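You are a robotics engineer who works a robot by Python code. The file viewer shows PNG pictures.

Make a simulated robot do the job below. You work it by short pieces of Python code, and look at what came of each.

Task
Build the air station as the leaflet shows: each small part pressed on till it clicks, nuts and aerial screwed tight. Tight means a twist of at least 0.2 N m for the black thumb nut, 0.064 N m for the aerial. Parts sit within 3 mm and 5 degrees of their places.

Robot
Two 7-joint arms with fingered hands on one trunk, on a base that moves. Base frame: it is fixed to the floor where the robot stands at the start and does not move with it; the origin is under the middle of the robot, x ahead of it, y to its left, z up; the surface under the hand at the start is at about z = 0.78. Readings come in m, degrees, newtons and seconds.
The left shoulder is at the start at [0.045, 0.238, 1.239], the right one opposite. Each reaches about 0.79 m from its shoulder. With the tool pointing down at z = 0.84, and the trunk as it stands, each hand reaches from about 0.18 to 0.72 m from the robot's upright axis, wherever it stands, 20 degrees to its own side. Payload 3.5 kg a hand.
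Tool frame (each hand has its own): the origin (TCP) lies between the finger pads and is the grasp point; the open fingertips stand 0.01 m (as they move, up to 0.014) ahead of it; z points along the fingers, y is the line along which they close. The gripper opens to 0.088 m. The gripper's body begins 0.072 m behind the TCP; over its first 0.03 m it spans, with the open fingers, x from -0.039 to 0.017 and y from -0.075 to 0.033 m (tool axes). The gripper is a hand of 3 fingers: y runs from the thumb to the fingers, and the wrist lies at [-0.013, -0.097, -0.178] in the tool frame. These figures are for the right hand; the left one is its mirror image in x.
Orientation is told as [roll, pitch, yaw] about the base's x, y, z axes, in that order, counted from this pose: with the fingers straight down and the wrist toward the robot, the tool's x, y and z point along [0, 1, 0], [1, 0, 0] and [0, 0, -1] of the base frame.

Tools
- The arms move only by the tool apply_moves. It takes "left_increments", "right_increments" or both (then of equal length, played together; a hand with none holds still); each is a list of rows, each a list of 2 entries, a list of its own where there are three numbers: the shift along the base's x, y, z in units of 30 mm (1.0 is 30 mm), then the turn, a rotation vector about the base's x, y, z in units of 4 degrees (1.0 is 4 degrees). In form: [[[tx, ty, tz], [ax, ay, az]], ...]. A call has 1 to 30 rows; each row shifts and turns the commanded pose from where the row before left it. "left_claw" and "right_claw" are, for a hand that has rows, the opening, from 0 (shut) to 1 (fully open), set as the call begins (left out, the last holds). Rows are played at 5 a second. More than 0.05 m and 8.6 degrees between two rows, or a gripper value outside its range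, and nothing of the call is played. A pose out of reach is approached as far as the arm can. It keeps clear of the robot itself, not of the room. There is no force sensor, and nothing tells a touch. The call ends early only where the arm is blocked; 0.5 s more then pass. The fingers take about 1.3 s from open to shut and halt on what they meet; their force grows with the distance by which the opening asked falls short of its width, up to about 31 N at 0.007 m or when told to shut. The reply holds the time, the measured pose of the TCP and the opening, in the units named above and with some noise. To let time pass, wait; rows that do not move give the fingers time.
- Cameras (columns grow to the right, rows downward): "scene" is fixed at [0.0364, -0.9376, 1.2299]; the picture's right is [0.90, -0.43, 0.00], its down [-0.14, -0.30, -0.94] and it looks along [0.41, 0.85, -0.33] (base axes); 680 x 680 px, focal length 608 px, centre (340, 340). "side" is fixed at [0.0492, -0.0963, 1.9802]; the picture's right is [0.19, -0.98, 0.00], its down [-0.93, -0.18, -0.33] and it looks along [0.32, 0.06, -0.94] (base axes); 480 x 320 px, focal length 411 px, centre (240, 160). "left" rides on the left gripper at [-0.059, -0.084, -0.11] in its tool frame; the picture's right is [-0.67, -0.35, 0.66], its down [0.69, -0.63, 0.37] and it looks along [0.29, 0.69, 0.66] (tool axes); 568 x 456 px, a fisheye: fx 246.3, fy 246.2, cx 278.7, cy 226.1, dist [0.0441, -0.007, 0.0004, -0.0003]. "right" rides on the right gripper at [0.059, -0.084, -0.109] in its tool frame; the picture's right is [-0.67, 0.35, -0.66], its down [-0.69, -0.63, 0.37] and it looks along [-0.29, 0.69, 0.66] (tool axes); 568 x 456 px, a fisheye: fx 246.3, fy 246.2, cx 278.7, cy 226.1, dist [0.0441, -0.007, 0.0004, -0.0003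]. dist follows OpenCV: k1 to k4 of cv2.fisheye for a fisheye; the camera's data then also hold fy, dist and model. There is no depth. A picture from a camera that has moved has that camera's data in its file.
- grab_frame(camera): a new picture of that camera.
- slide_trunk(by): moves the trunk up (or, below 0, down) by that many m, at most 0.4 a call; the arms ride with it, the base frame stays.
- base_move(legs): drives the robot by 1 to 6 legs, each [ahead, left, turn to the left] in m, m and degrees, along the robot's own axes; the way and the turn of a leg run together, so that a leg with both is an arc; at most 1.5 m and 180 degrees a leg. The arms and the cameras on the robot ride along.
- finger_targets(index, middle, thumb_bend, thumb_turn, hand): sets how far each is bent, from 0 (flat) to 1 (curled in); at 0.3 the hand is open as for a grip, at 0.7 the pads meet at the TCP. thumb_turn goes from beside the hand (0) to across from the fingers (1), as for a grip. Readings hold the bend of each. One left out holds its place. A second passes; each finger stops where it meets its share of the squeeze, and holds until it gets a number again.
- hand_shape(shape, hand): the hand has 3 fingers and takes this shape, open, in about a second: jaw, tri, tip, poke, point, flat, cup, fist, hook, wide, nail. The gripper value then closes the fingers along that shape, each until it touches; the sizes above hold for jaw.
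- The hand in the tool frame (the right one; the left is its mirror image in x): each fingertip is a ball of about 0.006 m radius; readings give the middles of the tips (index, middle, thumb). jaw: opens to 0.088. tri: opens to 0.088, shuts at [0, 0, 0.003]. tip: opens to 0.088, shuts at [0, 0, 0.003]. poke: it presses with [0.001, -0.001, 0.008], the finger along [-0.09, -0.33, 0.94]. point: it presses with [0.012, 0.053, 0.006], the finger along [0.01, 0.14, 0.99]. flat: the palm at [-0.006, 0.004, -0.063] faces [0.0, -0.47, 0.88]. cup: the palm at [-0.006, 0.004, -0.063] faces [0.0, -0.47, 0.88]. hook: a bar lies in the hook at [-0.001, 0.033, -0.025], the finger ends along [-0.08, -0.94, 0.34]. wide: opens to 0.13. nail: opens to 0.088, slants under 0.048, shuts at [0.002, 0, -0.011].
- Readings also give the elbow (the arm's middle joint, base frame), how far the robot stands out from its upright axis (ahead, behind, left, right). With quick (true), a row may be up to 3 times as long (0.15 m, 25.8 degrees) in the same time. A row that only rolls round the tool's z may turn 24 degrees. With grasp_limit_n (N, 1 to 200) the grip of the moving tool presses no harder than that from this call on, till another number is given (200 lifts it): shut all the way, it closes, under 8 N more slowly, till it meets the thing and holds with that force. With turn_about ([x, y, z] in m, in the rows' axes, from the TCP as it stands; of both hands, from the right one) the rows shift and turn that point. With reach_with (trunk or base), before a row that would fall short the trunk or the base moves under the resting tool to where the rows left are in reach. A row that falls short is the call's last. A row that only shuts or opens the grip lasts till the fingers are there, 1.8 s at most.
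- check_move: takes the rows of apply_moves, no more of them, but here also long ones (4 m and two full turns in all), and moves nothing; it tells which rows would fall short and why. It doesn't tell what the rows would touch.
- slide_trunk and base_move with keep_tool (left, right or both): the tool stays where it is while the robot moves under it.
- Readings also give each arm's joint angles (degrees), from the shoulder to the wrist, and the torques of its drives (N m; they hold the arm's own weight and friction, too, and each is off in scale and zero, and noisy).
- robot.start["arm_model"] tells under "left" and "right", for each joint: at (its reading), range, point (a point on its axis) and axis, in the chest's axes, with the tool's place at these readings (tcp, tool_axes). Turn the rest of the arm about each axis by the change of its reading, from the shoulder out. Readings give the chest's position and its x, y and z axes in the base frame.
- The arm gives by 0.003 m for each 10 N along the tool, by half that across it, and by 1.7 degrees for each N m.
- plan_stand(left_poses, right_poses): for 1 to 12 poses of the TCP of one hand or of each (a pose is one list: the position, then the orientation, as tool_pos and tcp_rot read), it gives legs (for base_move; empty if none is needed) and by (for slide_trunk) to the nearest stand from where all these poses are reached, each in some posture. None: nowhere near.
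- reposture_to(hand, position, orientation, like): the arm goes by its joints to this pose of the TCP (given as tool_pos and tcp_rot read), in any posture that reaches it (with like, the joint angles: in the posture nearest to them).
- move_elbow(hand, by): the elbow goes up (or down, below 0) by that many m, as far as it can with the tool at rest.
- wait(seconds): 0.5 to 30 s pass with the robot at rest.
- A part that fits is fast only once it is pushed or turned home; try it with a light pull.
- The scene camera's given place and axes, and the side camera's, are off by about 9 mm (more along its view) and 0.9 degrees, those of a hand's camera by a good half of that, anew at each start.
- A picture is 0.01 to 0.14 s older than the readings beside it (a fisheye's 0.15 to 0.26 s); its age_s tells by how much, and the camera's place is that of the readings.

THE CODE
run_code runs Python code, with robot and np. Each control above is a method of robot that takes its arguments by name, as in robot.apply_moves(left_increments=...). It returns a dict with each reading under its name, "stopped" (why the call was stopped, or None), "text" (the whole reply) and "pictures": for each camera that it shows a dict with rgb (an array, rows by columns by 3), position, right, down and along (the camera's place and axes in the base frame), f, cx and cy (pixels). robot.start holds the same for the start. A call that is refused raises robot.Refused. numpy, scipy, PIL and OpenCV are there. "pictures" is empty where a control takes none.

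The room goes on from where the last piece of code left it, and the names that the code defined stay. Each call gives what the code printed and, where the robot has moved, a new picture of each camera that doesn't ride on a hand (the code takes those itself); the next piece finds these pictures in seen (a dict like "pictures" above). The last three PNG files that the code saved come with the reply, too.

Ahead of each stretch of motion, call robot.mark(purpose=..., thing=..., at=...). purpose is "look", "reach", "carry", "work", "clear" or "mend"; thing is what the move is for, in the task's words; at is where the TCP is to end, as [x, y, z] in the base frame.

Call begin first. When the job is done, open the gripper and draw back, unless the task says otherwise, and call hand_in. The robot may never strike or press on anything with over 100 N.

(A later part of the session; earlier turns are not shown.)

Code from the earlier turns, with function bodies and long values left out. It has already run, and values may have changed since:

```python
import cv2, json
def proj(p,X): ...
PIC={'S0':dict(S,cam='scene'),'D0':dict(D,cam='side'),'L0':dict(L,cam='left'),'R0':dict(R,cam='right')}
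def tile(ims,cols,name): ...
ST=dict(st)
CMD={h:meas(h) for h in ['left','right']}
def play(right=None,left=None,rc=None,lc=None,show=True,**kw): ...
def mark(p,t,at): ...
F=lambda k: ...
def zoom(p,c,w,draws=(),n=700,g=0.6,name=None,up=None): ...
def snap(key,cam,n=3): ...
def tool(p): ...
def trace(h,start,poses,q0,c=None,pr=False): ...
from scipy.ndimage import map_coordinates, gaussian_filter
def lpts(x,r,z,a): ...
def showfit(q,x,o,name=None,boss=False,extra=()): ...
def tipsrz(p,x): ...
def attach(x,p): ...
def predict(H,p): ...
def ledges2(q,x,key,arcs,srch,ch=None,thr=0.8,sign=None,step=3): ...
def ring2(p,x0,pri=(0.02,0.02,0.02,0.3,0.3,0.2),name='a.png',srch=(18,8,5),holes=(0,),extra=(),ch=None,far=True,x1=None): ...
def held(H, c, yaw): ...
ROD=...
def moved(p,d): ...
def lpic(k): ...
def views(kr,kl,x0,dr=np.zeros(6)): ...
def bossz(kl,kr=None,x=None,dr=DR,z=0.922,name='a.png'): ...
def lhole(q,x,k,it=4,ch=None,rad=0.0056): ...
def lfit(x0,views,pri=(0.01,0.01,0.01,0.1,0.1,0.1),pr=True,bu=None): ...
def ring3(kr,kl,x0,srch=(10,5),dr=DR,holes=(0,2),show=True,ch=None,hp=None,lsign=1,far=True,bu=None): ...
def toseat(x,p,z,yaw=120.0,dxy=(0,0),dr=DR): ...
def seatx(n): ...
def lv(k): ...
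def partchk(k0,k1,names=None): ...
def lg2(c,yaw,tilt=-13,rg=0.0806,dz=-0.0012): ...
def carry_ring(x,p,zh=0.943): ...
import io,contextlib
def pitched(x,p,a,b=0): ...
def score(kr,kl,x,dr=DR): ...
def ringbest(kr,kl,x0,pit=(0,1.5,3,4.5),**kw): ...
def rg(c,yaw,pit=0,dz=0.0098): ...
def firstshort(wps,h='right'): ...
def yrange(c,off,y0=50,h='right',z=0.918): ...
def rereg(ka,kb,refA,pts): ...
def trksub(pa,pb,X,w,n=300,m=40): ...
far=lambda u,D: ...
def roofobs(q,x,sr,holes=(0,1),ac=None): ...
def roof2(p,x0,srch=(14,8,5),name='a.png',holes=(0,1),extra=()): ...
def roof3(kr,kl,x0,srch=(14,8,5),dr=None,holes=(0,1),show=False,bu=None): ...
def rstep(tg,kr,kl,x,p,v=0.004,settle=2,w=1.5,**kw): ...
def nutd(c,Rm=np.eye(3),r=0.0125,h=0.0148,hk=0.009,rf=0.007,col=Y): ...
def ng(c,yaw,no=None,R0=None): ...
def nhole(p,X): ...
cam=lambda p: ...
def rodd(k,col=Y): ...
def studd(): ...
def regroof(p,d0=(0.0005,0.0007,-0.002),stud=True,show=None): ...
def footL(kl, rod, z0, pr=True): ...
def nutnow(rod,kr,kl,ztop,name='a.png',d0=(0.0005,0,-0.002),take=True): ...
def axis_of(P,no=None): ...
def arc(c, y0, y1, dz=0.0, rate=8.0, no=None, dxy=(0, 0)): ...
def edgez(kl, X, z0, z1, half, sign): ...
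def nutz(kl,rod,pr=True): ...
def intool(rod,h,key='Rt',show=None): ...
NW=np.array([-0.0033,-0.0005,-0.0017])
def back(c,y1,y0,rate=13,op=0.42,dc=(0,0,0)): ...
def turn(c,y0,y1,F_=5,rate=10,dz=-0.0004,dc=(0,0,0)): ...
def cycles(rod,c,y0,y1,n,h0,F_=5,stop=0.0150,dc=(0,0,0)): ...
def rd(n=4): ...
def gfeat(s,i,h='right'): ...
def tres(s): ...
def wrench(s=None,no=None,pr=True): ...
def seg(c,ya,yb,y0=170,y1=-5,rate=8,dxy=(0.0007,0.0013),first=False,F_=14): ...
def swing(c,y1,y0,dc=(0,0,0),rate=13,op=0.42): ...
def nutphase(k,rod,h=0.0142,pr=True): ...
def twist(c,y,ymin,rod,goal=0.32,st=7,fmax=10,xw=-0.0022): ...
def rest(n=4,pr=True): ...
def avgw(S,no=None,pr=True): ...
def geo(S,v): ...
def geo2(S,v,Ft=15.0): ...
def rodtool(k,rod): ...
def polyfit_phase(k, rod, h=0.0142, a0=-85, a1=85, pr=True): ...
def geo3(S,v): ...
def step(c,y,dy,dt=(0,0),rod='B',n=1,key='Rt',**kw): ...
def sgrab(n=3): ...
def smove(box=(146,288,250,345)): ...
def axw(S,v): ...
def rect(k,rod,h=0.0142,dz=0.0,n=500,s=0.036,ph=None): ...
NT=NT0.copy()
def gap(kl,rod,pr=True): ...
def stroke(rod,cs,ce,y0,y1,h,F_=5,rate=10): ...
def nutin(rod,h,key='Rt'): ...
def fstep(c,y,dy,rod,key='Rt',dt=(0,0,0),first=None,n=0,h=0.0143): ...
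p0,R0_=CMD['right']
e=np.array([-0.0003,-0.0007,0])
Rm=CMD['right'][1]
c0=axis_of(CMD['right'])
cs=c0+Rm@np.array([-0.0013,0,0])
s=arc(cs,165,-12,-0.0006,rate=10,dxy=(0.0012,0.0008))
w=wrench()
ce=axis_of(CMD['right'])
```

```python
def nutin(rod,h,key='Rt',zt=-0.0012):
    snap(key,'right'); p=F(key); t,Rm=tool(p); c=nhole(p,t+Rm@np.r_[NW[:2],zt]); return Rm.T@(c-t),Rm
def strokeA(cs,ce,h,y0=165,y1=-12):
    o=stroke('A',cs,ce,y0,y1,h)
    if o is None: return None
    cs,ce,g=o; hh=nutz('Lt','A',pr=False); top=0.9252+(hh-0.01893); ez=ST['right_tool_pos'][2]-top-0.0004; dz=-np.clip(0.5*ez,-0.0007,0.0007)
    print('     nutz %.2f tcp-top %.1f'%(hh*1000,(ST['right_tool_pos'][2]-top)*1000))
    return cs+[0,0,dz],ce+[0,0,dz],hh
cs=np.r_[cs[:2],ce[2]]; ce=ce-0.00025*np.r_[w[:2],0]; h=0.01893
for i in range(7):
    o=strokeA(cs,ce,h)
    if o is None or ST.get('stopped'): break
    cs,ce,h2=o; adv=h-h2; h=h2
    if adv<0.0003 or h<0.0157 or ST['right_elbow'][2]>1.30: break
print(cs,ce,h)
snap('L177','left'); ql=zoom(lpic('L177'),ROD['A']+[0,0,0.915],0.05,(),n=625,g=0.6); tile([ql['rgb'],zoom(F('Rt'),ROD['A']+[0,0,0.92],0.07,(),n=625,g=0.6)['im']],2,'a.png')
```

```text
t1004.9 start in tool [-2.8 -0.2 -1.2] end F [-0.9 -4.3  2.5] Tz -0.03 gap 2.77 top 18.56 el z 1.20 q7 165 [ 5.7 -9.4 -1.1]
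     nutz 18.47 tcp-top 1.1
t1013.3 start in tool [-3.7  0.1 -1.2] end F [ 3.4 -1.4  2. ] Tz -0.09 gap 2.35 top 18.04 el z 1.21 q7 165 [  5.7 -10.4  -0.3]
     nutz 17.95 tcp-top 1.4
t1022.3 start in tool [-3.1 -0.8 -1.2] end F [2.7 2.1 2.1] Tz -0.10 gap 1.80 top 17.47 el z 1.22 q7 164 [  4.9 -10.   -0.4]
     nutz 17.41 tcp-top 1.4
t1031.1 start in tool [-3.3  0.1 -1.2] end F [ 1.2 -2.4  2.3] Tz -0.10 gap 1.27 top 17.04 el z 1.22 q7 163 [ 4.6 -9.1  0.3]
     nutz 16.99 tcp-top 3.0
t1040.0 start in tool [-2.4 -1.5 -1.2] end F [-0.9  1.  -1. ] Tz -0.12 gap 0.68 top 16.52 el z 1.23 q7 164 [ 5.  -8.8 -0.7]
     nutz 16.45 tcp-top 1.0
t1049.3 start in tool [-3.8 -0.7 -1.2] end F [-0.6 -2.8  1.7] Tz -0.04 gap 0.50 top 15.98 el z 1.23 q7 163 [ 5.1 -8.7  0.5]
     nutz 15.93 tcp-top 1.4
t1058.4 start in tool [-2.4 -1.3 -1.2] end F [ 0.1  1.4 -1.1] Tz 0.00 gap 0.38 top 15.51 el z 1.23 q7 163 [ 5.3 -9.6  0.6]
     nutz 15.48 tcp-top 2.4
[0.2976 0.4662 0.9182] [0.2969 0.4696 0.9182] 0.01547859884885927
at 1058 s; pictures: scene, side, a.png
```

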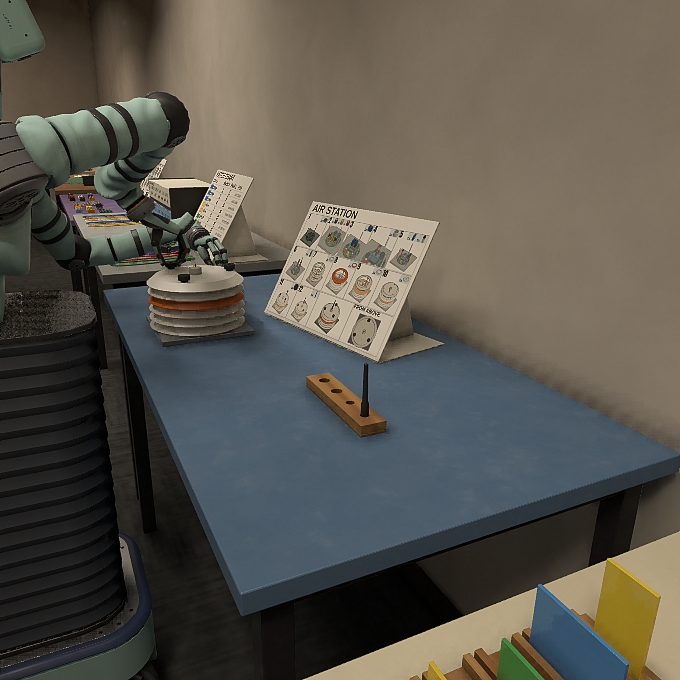

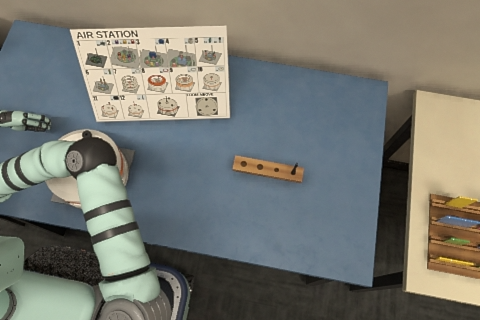

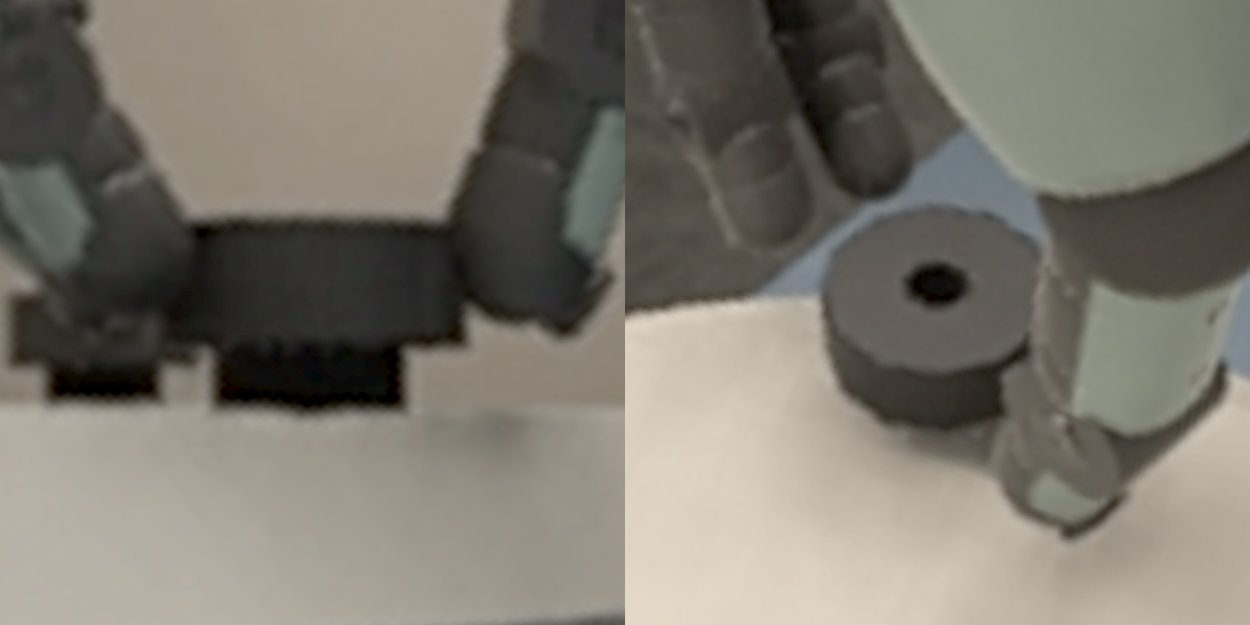

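```python
cs=cs-[0,0,0.0008]; ce=ce-[0,0,0.0008]
c=axis_of(CMD['right']); swing(c,-12,165,dc=cs-c); v,Rm=nutin('A',h); print((v*1000).round(1)); kk=279
snap('R%d'%kk,'right',n=4); _,ph=nutphase('R%d'%kk,'A'); PH=[ph]; kk+=1
cA=cs+Rm@np.r_[0.7*(v[:2]-[-0.0028,-0.0006]),0]; yA=165
cA,yA,v,ph,m=fstep(cA,yA,80,'A',key='R%d'%kk,first=14,dt=(0,0,0.0002)); PH.append(ph); kk+=1
while yA>5 and not ST.get('stopped'):
    cA,yA,v,ph,m=fstep(cA,yA,20 if yA>10 else 15,'A',key='R%d'%kk,dt=(float(np.clip(0.3*(v[0]+0.004),-0.0006,0.0003)),0,0)); PH.append(ph); kk+=1
    d=(PH[-2]-PH[-1]+5)%30-5; print('      turned',round(d,1))
    if d<6 or ST['right_fingertips'][2][0]>0.005: break
tile([rect('R%d'%k,'A') for k in range(kk-3,kk)],3,'a.png')
```

```text
[-3.8  1.3 -1.2]
    in tool [-2.6 -0.5 -3.4] phase 27.1 amp 0.11
t1064.6 yaw 84 n=1 F tool [-1.3  1.3 -1.5] Tz 0.009 [0.01] tips [[3.9, 13.2, 3.2], [-8.7, 14.8, 2.4], [0.5, -16.9, 2.2]] [0.64, 0.62, 0.6, 1.0]
      in tool [-4.4  0.   0.3] phase 8.1
t1065.8 yaw 64 n=1 F tool [-0.9  1.9 -2.2] Tz 0.032 [0.03] tips [[3.9, 13.2, 3.2], [-8.8, 14.1, 3.1], [0.5, -16.9, 2.2]] [0.65, 0.63, 0.6, 1.0]
      in tool [-4.  -0.6 -0. ] phase 19.4
      turned 18.8
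t1066.9 yaw 44 n=1 F tool [-0.3  0.4 -1.8] Tz 0.005 [0.] tips [[5.2, 11.7, 3.2], [-9.5, 14.4, 4.1], [-2.7, -17.5, 3.3]] [0.65, 0.62, 0.61, 1.0]
      in tool [-5.1 -0.3  0.6] phase 0.5
      turned 18.9
t1068.1 yaw 24 n=1 F tool [-0.4  1.4 -1.8] Tz -0.062 [-0.06] tips [[5.2, 11.7, 3.2], [-9.5, 14.4, 4.1], [-0.6, -16.4, 2.8]] [0.65, 0.62, 0.61, 1.0]
      in tool [-4.7 -0.5  0.2] phase 11.1
      turned 19.4
t1069.1 yaw 4 n=1 F tool [ 0.5 -0.3 -1.3] Tz -0.071 [-0.07] tips [[5.0, 13.4, 2.8], [-10.0, 15.2, 4.2], [-1.0, -17.0, 2.7]] [0.65, 0.62, 0.61, 1.0]
      in tool [-4.6 -0.1  0. ] phase 20.7
      turned 20.4
at 1069 s; pictures: scene, side, a.png
```

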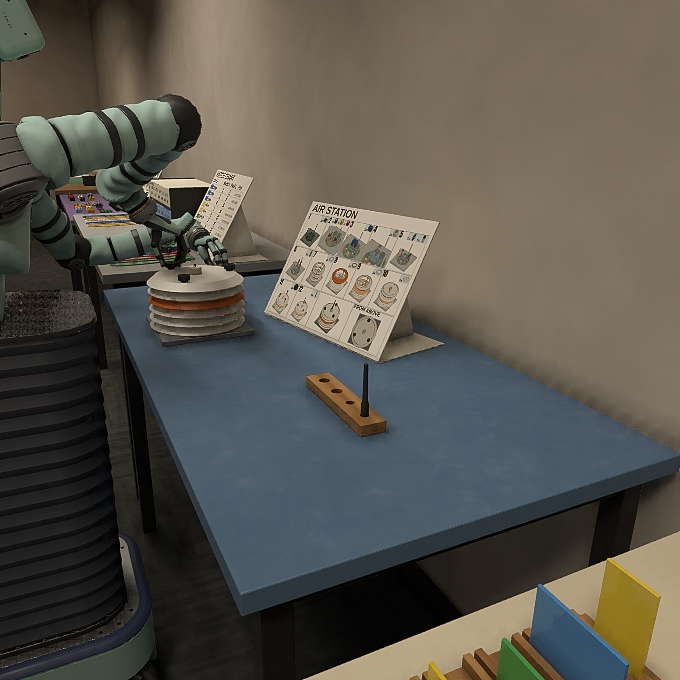

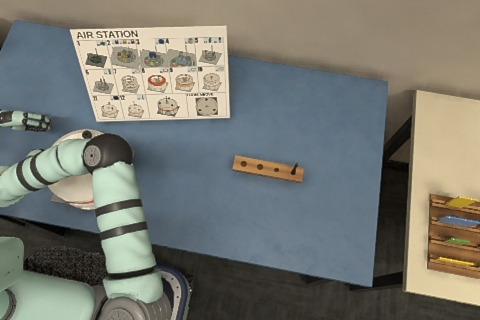

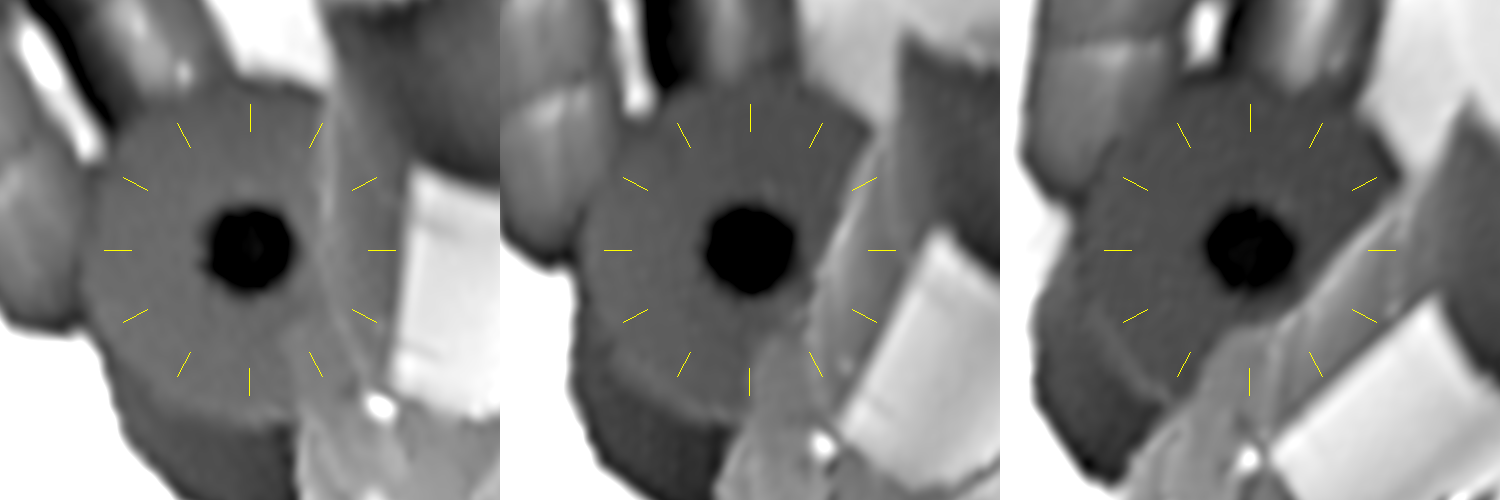

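```python
snap('L178','left'); nutz('L178','A'); nutz('L178','C')
c=axis_of(CMD['right']); y0=110; swing(c,yA,y0,dc=np.r_[(cs-ce)[:2]*(y0-yA)/180,-0.001]); yA=y0
snap('R%d'%kk,'right',n=4); v,ph=nutphase('R%d'%kk,'A'); PH=[ph]; kk+=1
Rm=CMD['right'][1]; cA=axis_of(CMD['right'])+Rm@np.r_[0.7*(v[:2]-[-0.0032,-0.0006]),0]; first=14
while yA>5 and not ST.get('stopped'):
    cA,yA,v,ph,m=fstep(cA,yA,20,'A',key='R%d'%kk,first=first,dt=(float(np.clip(0.3*(v[0]+0.0045),-0.0006,0.0003)),0,0)); PH.append(ph); kk+=1
    d=(PH[-2]-PH[-1]+5)%30-5; print('      turned',round(d,1))
    if (d<6 and not first) or ST['right_fingertips'][2][0]>0.005: break
    first=None
tile([rect('R%d'%k,'A') for k in range(kk-3,kk)],3,'a.png')
```

```text
L178 top 922.57 roofline 907.38 diff 15.19
L178 top 922.00 roofline 907.38 diff 14.62
    in tool [-3.3  0.3 -0.3] phase 22.6 amp 0.19
t1073.8 yaw 89 n=1 F tool [-1.8  1.9  0.2] Tz 0.060 [0.06] tips [[4.8, 12.9, 3.1], [-9.4, 14.7, 2.5], [0.3, -16.6, 2.4]] [0.64, 0.62, 0.61, 1.0]
      in tool [-4.6 -0.2 -0.7] phase 4.7
      turned 17.9
t1075.1 yaw 69 n=1 F tool [-1.8  3.3 -1.3] Tz -0.050 [-0.05] tips [[5.2, 13.0, 1.8], [-8.9, 13.4, 3.4], [0.8, -16.8, 3.5]] [0.65, 0.63, 0.6, 1.0]
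      in tool [-4.5 -0.5 -0.3] phase 19.1
      turned 15.6
t1076.1 yaw 49 n=1 F tool [-2.1  1.1 -1.7] Tz -0.187 [-0.19] tips [[5.1, 11.4, 1.8], [-8.9, 14.8, 3.3], [-1.3, -16.9, 2.0]] [0.65, 0.62, 0.6, 1.0]
      in tool [-4.3 -0.6 -0.7] phase 4.4
      turned 14.7
t1077.3 yaw 29 n=1 F tool [-0.8  1.8 -1.5] Tz -0.111 [-0.11] tips [[6.0, 13.3, 3.2], [-8.9, 14.8, 3.3], [-1.3, -16.9, 2.0]] [0.65, 0.62, 0.6, 1.0]
      in tool [-4.3 -0.4 -0.9] phase 13.6
      turned 20.8
t1078.8 yaw 9 n=1 F tool [-6.2 -2.4 -1.7] Tz -0.043 [-0.04] tips [[5.1, 11.1, 1.6], [-10.0, 15.1, 2.8], [6.0, -10.6, 1.7]] [0.67, 0.62, 0.63, 0.98]
      in tool [-3.8 12.  -1.2] phase 9.6
      turned 4.0
at 1079 s; pictures: scene, side, a.png
```

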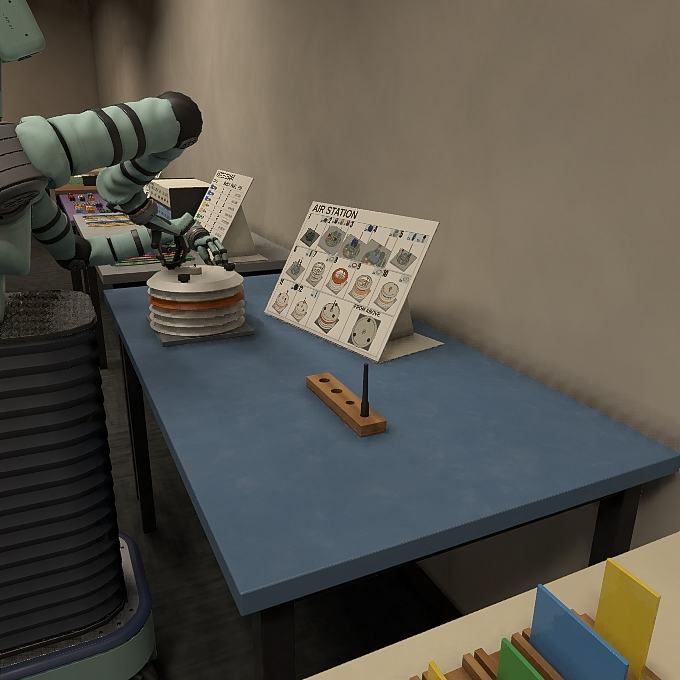

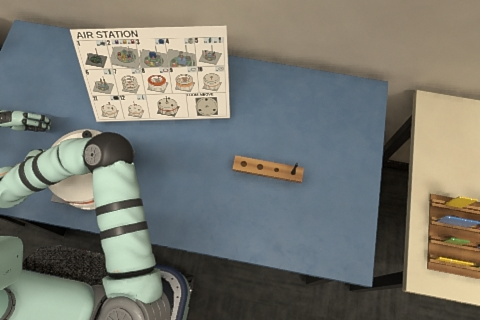

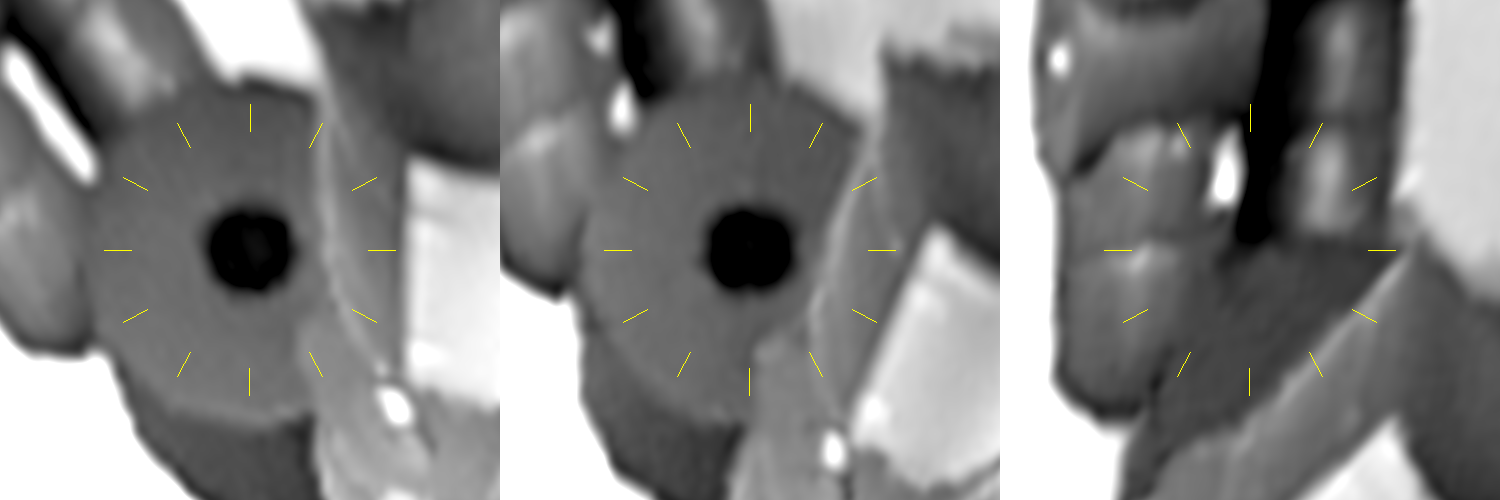

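```python
c=axis_of(CMD['right']); y0=50; swing(c,yA,y0,dc=np.r_[(cs-ce)[:2]*(y0-yA)/180,-0.0008]); yA=y0
snap('R%d'%kk,'right',n=5); v,ph=nutphase('R%d'%kk,'A'); polyfit_phase('R%d'%kk,'A',a1=5); kb=kk; kk+=1
tile([rect('R%d'%kb,'A')],1,'a.png')
```

```text
in tool [-4.  -0.9  0. ] phase 7.7 amp 0.23
R291 phase 7.7 amp 0.23 r 13.49 n 71
at 1081 s; pictures: scene, side, a.png
```

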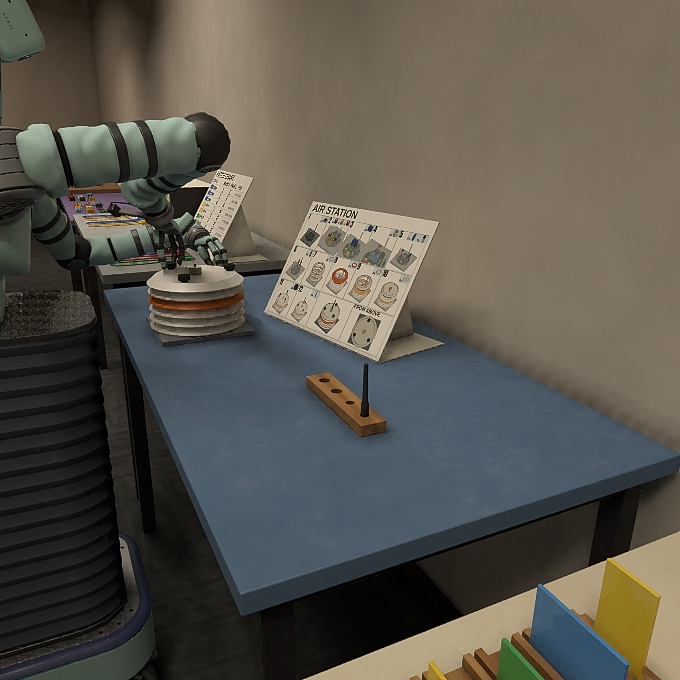

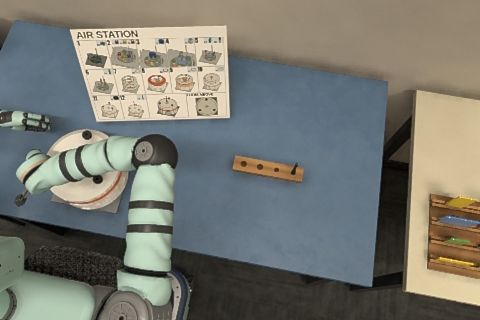

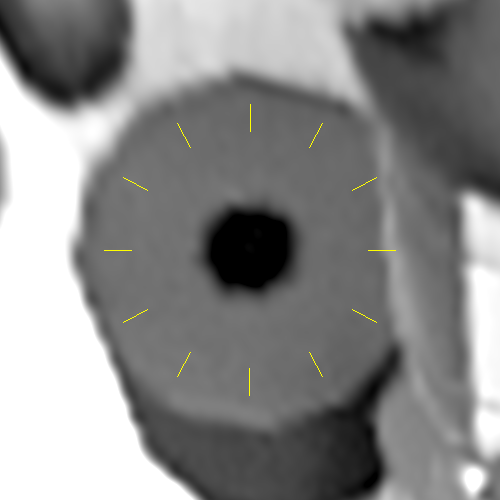

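```python
Rm=CMD['right'][1]; cA=axis_of(CMD['right'])+Rm@np.array([-0.0004,0,0.0012]); SREF=sgrab(4)
cA,yA,v,ph,m=fstep(cA,yA,14,'A',key='R%d'%kk,first=200,n=1); kk+=1
if ST['right_fingertips'][2][0]<0.004:
    cA,yA,v,ph,m=fstep(cA,yA,9,'A',key='R%d'%kk,dt=(0.0006,0,0),n=2); kk+=1
tile([rect('R%d'%k,'A') for k in range(kb,kk)],3,'a.png')
```

```text
t1082.8 yaw 35 n=2 F tool [-4.8 -0.3 -2.3] Tz -0.111 [-0.05 -0.18] tips [[6.9, 8.7, 2.6], [-8.2, 15.6, 3.4], [0.7, -14.9, 2.4]] [0.68, 0.62, 0.6, 1.0]
      in tool [-5.4  0.1 -2.2] phase 7.3
t1084.7 yaw 27 n=3 F tool [-8.8 -2.4 -2.5] Tz -0.256 [-0.26 -0.22 -0.29] tips [[5.8, 8.1, 2.7], [-11.7, 14.1, 2.0], [-2.0, -15.0, 2.4]] [0.69, 0.62, 0.6, 1.0]
      in tool [-7.1  0.4 -2.7] phase 4.2
at 1085 s; pictures: scene, side, a.png
```

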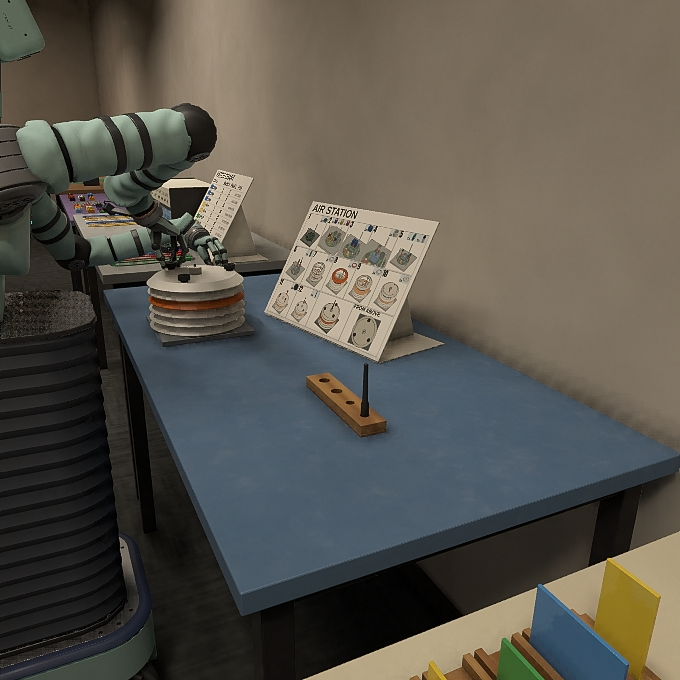

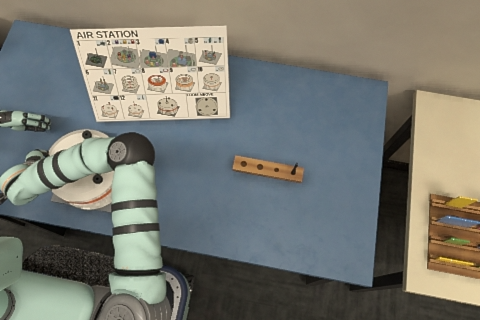

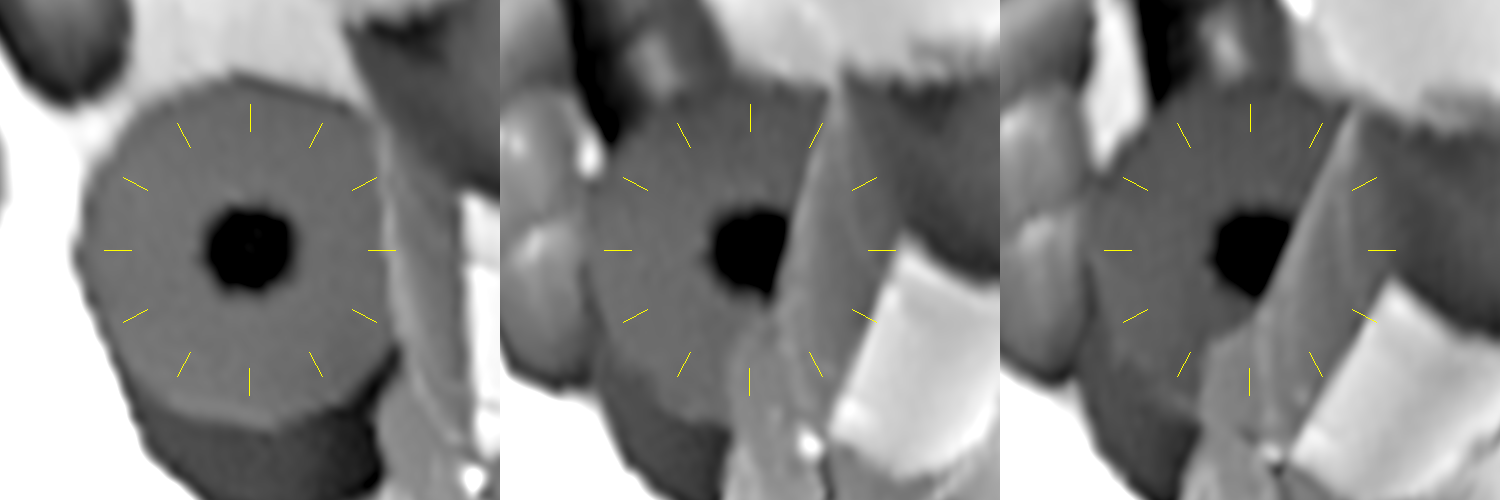

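```python
cA,yA,v,ph,m=fstep(cA,yA,9,'A',key='R%d'%kk,dt=(0.0,0,0),n=2); kk+=1; print((rodtool('R%d'%(kk-1),'A')*1000).round(1)); smove()
tile([rect('R%d'%k,'A') for k in range(kk-2,kk)],2,'a.png')
```

```text
t1086.6 yaw 17 n=3 F tool [-7.6 -0.6 -0.9] Tz -0.132 [-0.12 -0.19 -0.09] tips [[5.8, 8.1, 2.7], [-8.9, 14.7, 3.7], [-2.0, -15.0, 2.4]] [0.69, 0.62, 0.6, 1.0]
      in tool [-7.   0.5 -2.6] phase 26.8
[-7.4 -0.4 -2.5]
   station shift in scene picture, mm [-0.09 -0.  ]
at 1087 s; pictures: scene, side, a.png
```

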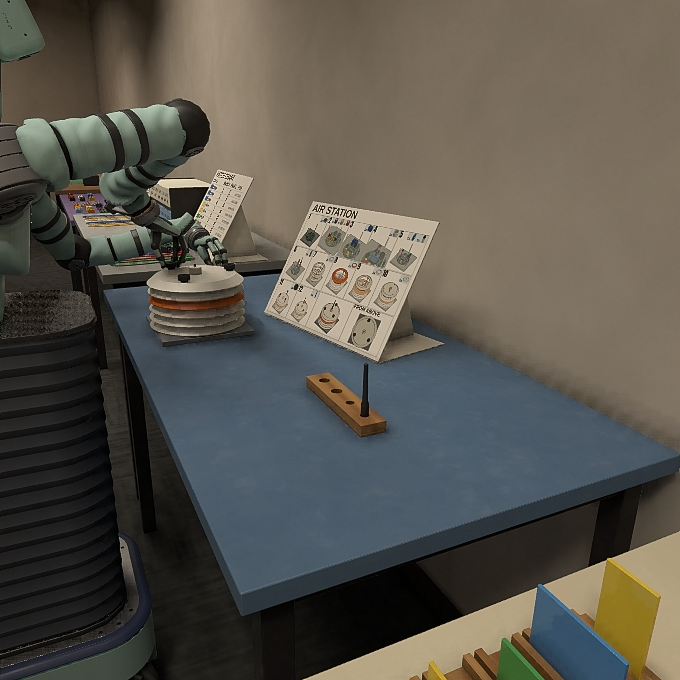

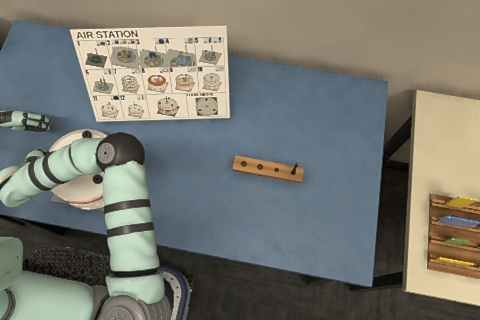

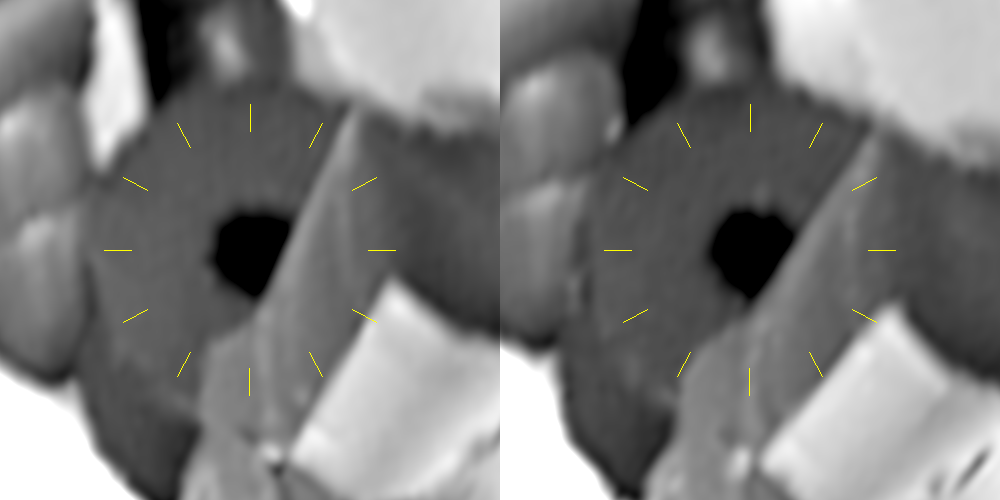

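```python
cA,yA,v,ph,m=fstep(cA,yA,9,'A',key='R%d'%kk,dt=(0.0,0,0),n=2); kk+=1; print((rodtool('R%d'%(kk-1),'A')*1000).round(1))
tile([rect('R%d'%k,'A') for k in range(kk-2,kk)],2,'a.png')
```

```text
t1088.9 yaw 8 n=3 F tool [-10.8 -11.   -0.8] Tz -0.043 [-0.14 -0.01  0.02] tips [[5.1, 2.5, 3.4], [-12.1, 8.9, 4.2], [7.8, 1.9, -1.8]] [0.71, 0.66, 0.71, 0.98]
      in tool [-9.8 -6.8 -2.5] phase 18.6
[-9.5 -5.8 -2.4]
at 1089 s; pictures: scene, side, a.png
```

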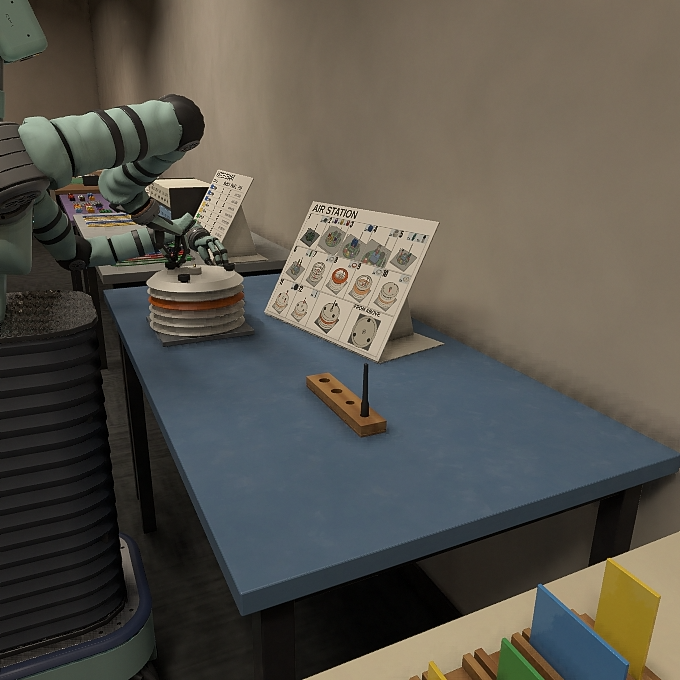

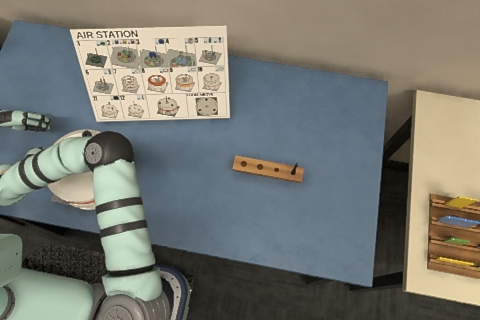

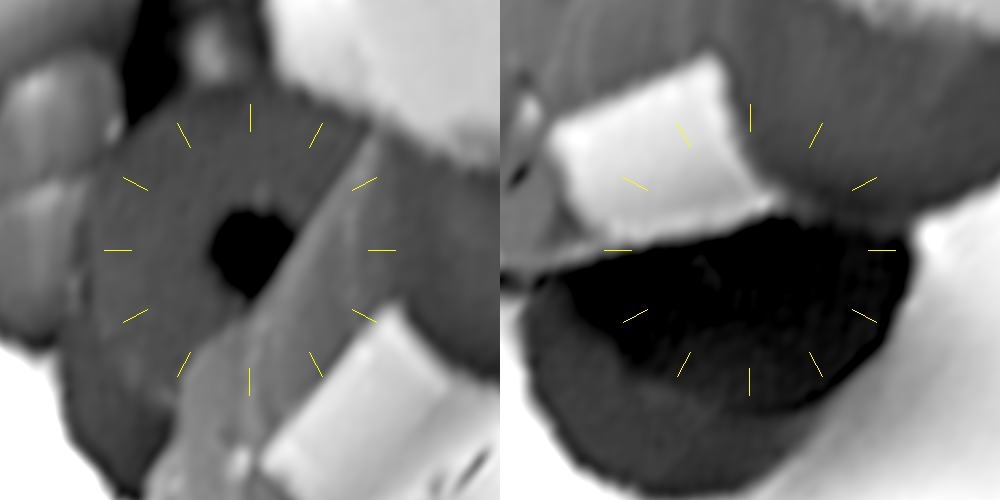

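```python
p0,R0_=CMD['right']; ex=R0_[:,0]; c=axis_of(CMD['right'])
s=[(p0+ex*0.003,R0_),(p0+ex*0.006,R0_),(p0+ex*0.006,R0_),(p0+ex*0.004,R0_)]
c1=axis_of(s[-1]); y0=48; ct=c-ex*0.0008+np.r_[(cs-ce)[:2]*(y0-yA)/180,0]
s+=arc(c1,yA,y0,0,rate=11,dxy=(ct-c1)[:2]); play(right=s+[s[-1]],rc=0.42,grasp_limit_n=200); yA=y0
snap('R%d'%kk,'right',n=5); v,ph=nutphase('R%d'%kk,'A'); polyfit_phase('R%d'%kk,'A',a1=5); kb2=kk; kk+=1; smove()
tile([rect('R%d'%kb,'A'),rect('R%d'%kb2,'A')],2,'a.png')
```

```text
t1091.1 right [0.2966 0.4698 0.9203] [ 0.  -0.4 47.2] err mm [ 1.6 -1.6  7.7] w 0.0387 q [106, 19, -91, 108, 71, -68, 98] el [0.3, 0.12, 1.19]
    in tool [-3.4 -1.7 -2.9] phase 8.7 amp 0.17
R296 phase 8.7 amp 0.17 r 12.77 n 72
   station shift in scene picture, mm [-0.22  0.11]
at 1091 s; pictures: scene, side, a.png
```

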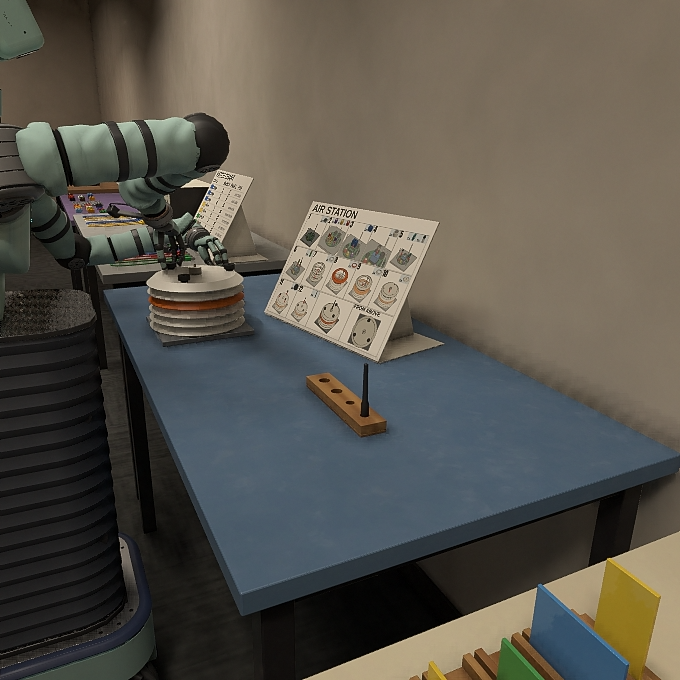

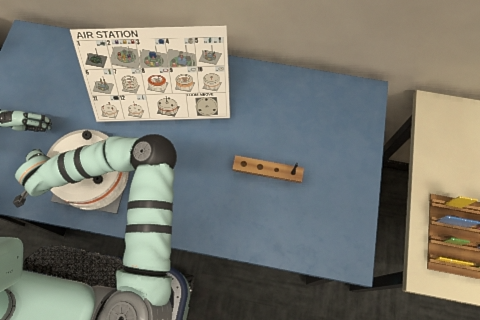

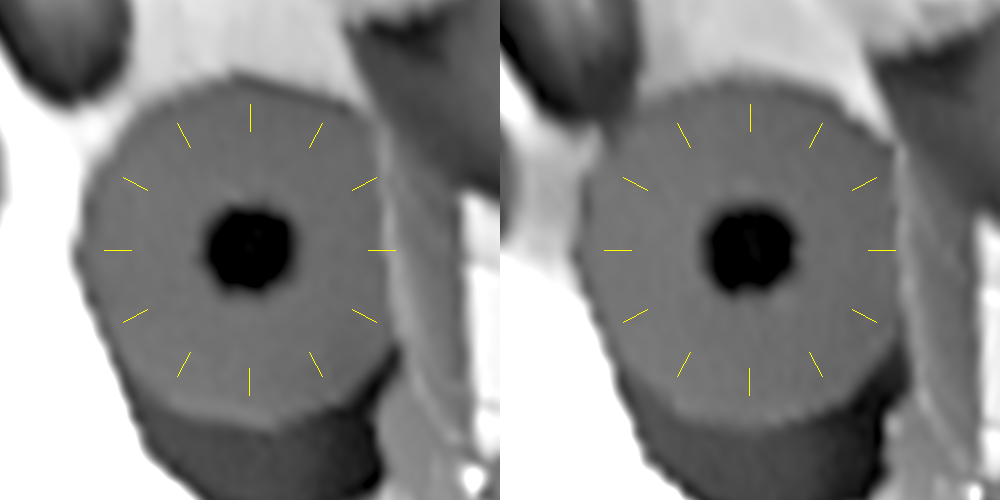

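```python
def phase2(k,rod,h=0.0143,pr=True):
    # phase of the 12-gon from the outline (far top edge, near lower edge) and the near top edge
    p=F(k)
    with contextlib.redirect_stdout(io.StringIO()): d=regroof(p)
    pp=moved(p,d); c=nhole(pp,np.r_[ROD[rod][:2],0.9074+h]); g=pp['rgb'].astype(float).mean(2); cam=pp['position']-c; ac=np.arctan2(cam[1],cam[0]); R_=np.arange(0.0105,0.0145,0.00005); out=[]
    for nm,a0,a1,dz,sg in (('low',-80,8,-0.009,1),('neartop',-60,25,0,-1),('far',150,205,0,1),('left',-125,-92,0,1)):
        A=ac+np.radians(np.arange(a0,a1,1.0)); P=c+np.array([0,0,dz])+R_[None,:,None]*np.stack([np.cos(A),np.sin(A),0*A],1)[:,None]; U=proj(pp,P); V=map_coordinates(g,[U[...,1],U[...,0]],order=3); D=sg*np.gradient(V,axis=1)
        ok=D.max(1)>0.4*np.percentile(D.max(1),80); Wt=(D-0.4*D.max(1,keepdims=True)).clip(0)+1e-12; r=(Wt*R_).sum(1)/Wt.sum(1); a=A-A.mean()
        B=np.stack([np.ones_like(A),a,a*a,np.cos(12*A),np.sin(12*A)],1)[ok]; th=np.linalg.lstsq(B,r[ok],rcond=None)[0]; out.append('%s %.1f (%.2f)'%(nm,np.degrees(np.arctan2(th[4],th[3]))/12%30,np.hypot(*th[3:])*1000))
    print(k,out)
snap('R297','right',n=12); kk=298
for k,r_ in (('R%d'%kb,'A'),('R%d'%kb2,'A'),('R297','A'),('R269','C'),('R247','C'),('R233','B'),('R240','B')): phase2(k,r_)
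def rect2(k,rod):
    im=rect(k,rod); return im
tile([zoom(F(k),ROD['A']+[0,0,0.918],0.04,(),n=625,g=0.45)['im'] for k in ('R%d'%kb,'R297')],2,'a.png')
```

```text
R291 ['low 7.6 (0.19)', 'neartop 3.5 (0.18)', 'far 4.3 (0.13)', 'left 4.9 (0.37)']
R296 ['low 8.4 (0.19)', 'neartop 9.8 (0.06)', 'far 2.0 (0.13)', 'left 2.2 (0.37)']
R297 ['low 8.3 (0.19)', 'neartop 10.2 (0.06)', 'far 1.6 (0.14)', 'left 2.9 (0.40)']
R269 ['low 0.3 (0.17)', 'neartop 28.6 (0.12)', 'far 0.1 (0.13)', 'left 24.5 (0.22)']
R247 ['low 3.6 (0.26)', 'neartop 2.7 (0.17)', 'far 28.3 (0.12)', 'left 4.5 (0.25)']
R233 ['low 0.3 (0.19)', 'neartop 29.1 (0.26)', 'far 15.6 (0.07)', 'left 0.0 (0.25)']
R240 ['low 28.7 (0.13)', 'neartop 23.5 (0.09)', 'far 26.8 (0.10)', 'left 27.7 (0.15)']
at 1091 s; pictures: a.png
```

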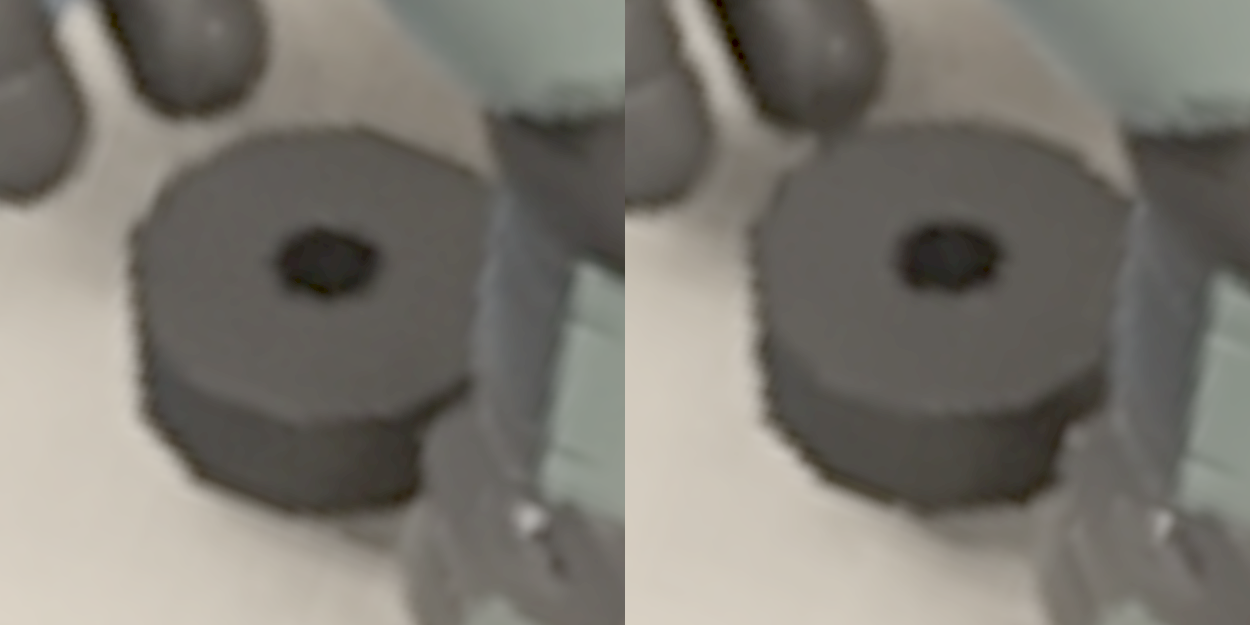

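```python
def phase3(k,c0,pr=True,rng=(('low',-80,-5,-0.009,1),('neartop',-70,-5,0,-1),('far',150,205,0,1),('left',-125,-92,0,1))):
    p=F(k); t,Rm=tool(p); c=nhole(p,c0 if c0 is not None else t+Rm@np.array([-0.004,-0.0005,-0.0012])); g=p['rgb'].astype(float).mean(2); cam=p['position']-c; ac=np.arctan2(cam[1],cam[0]); R_=np.arange(0.0105,0.0145,0.00005); out=[]
    for nm,a0,a1,dz,sg in rng:
        A=ac+np.radians(np.arange(a0,a1,1.0)); P=c+np.array([0,0,dz])+R_[None,:,None]*np.stack([np.cos(A),np.sin(A),0*A],1)[:,None]; U=proj(p,P); V=map_coordinates(g,[U[...,1],U[...,0]],order=3); D=sg*np.gradient(V,axis=1)
        ok=D.max(1)>0.4*np.percentile(D.max(1),80); Wt=(D-0.4*D.max(1,keepdims=True)).clip(0)+1e-12; r=(Wt*R_).sum(1)/Wt.sum(1); a=A-A.mean()
        B=np.stack([np.ones_like(A),a,a*a,np.cos(12*A),np.sin(12*A)],1)[ok]; th=np.linalg.lstsq(B,r[ok],rcond=None)[0]; out.append('%s %.1f (%.2f)'%(nm,np.degrees(np.arctan2(th[4],th[3]))/12%30,np.hypot(*th[3:])*1000))
    print(k,'yaw %.0f'%p['st']['right_tcp_rot'][2],out)
    u=np.linspace(0.018,-0.018,400); X,Y_=np.meshgrid(u,u,indexing='ij'); U=proj(p,c+np.stack([X,Y_,0*X],-1)); V=map_coordinates(g,[U[...,1],U[...,0]],order=3); V=(np.clip((V-5)/90,0,1)**0.7*255).astype(np.uint8); im=np.dstack([V]*3).copy()
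    for a in range(0,360,30):
        q=[(int(200-r*np.sin(np.radians(a))/0.036*400),int(200-r*np.cos(np.radians(a))/0.036*400)) for r in (0.0085,0.0105)]; cv2.line(im,q[0],q[1],(255,255,0),1)
    return im
ims=[phase3('R241',np.array([0.4957,-0.306,0.7955]))]+[phase3(k,None) for k in ('R242','R244','R245')]+[phase3('R274',np.array([0.4278,-0.3701,0.7955]))]+[phase3(k,None) for k in ('R275','R276','R277')]
tile(ims,4,'a.png')
print([ (k,round(PIC[k]['st']['time']),round(PIC[k]['st']['right_tcp_rot'][2])) for k in ['R%d'%i for i in range(200,220)] if k in PIC])
```

```text
R241 yaw -65 ['low 16.9 (0.22)', 'neartop 19.0 (0.15)', 'far 20.5 (0.27)', 'left 18.9 (0.22)']
R242 yaw -65 ['low 15.7 (0.22)', 'neartop 15.2 (0.23)', 'far 26.9 (0.57)', 'left 13.8 (2.11)']
R244 yaw 140 ['low 13.2 (0.11)', 'neartop 6.2 (0.06)', 'far 21.6 (0.18)', 'left 13.8 (0.88)']
R245 yaw 140 ['low 17.4 (0.21)', 'neartop 13.4 (0.11)', 'far 0.0 (0.44)', 'left 21.7 (0.50)']
R274 yaw -72 ['low 25.1 (0.13)', 'neartop 24.9 (0.23)', 'far 25.8 (0.16)', 'left 27.5 (0.44)']
R275 yaw -72 ['low 21.5 (0.11)', 'neartop 23.1 (0.23)', 'far 24.0 (0.84)', 'left 24.1 (0.90)']
R276 yaw 165 ['low 28.1 (0.08)', 'neartop 21.3 (0.07)', 'far 15.0 (0.56)', 'left 10.2 (1.11)']
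R277 yaw 165 ['low 22.9 (0.18)', 'neartop 22.6 (0.31)', 'far 14.9 (1.02)', 'left 12.3 (0.70)']
[('R200', 687, 160), ('R201', 688, 160), ('R202', 689, 160), ('R203', 690, 160), ('R204', 693, 80), ('R205', 696, 5), ('R206', 701, 170), ('R207', 706, -5), ('R208', 732, -6), ('R209', 758, -5), ('R210', 758, -5), ('R211', 762, 170), ('R212', 765, 124), ('R213', 771, -5), ('R214', 780, 35), ('R215', 782, 15), ('R216', 786, 14), ('R217', 792, 15), ('R218', 792, 15), ('R219', 795, -13)]
at 1091 s; pictures: a.png
```

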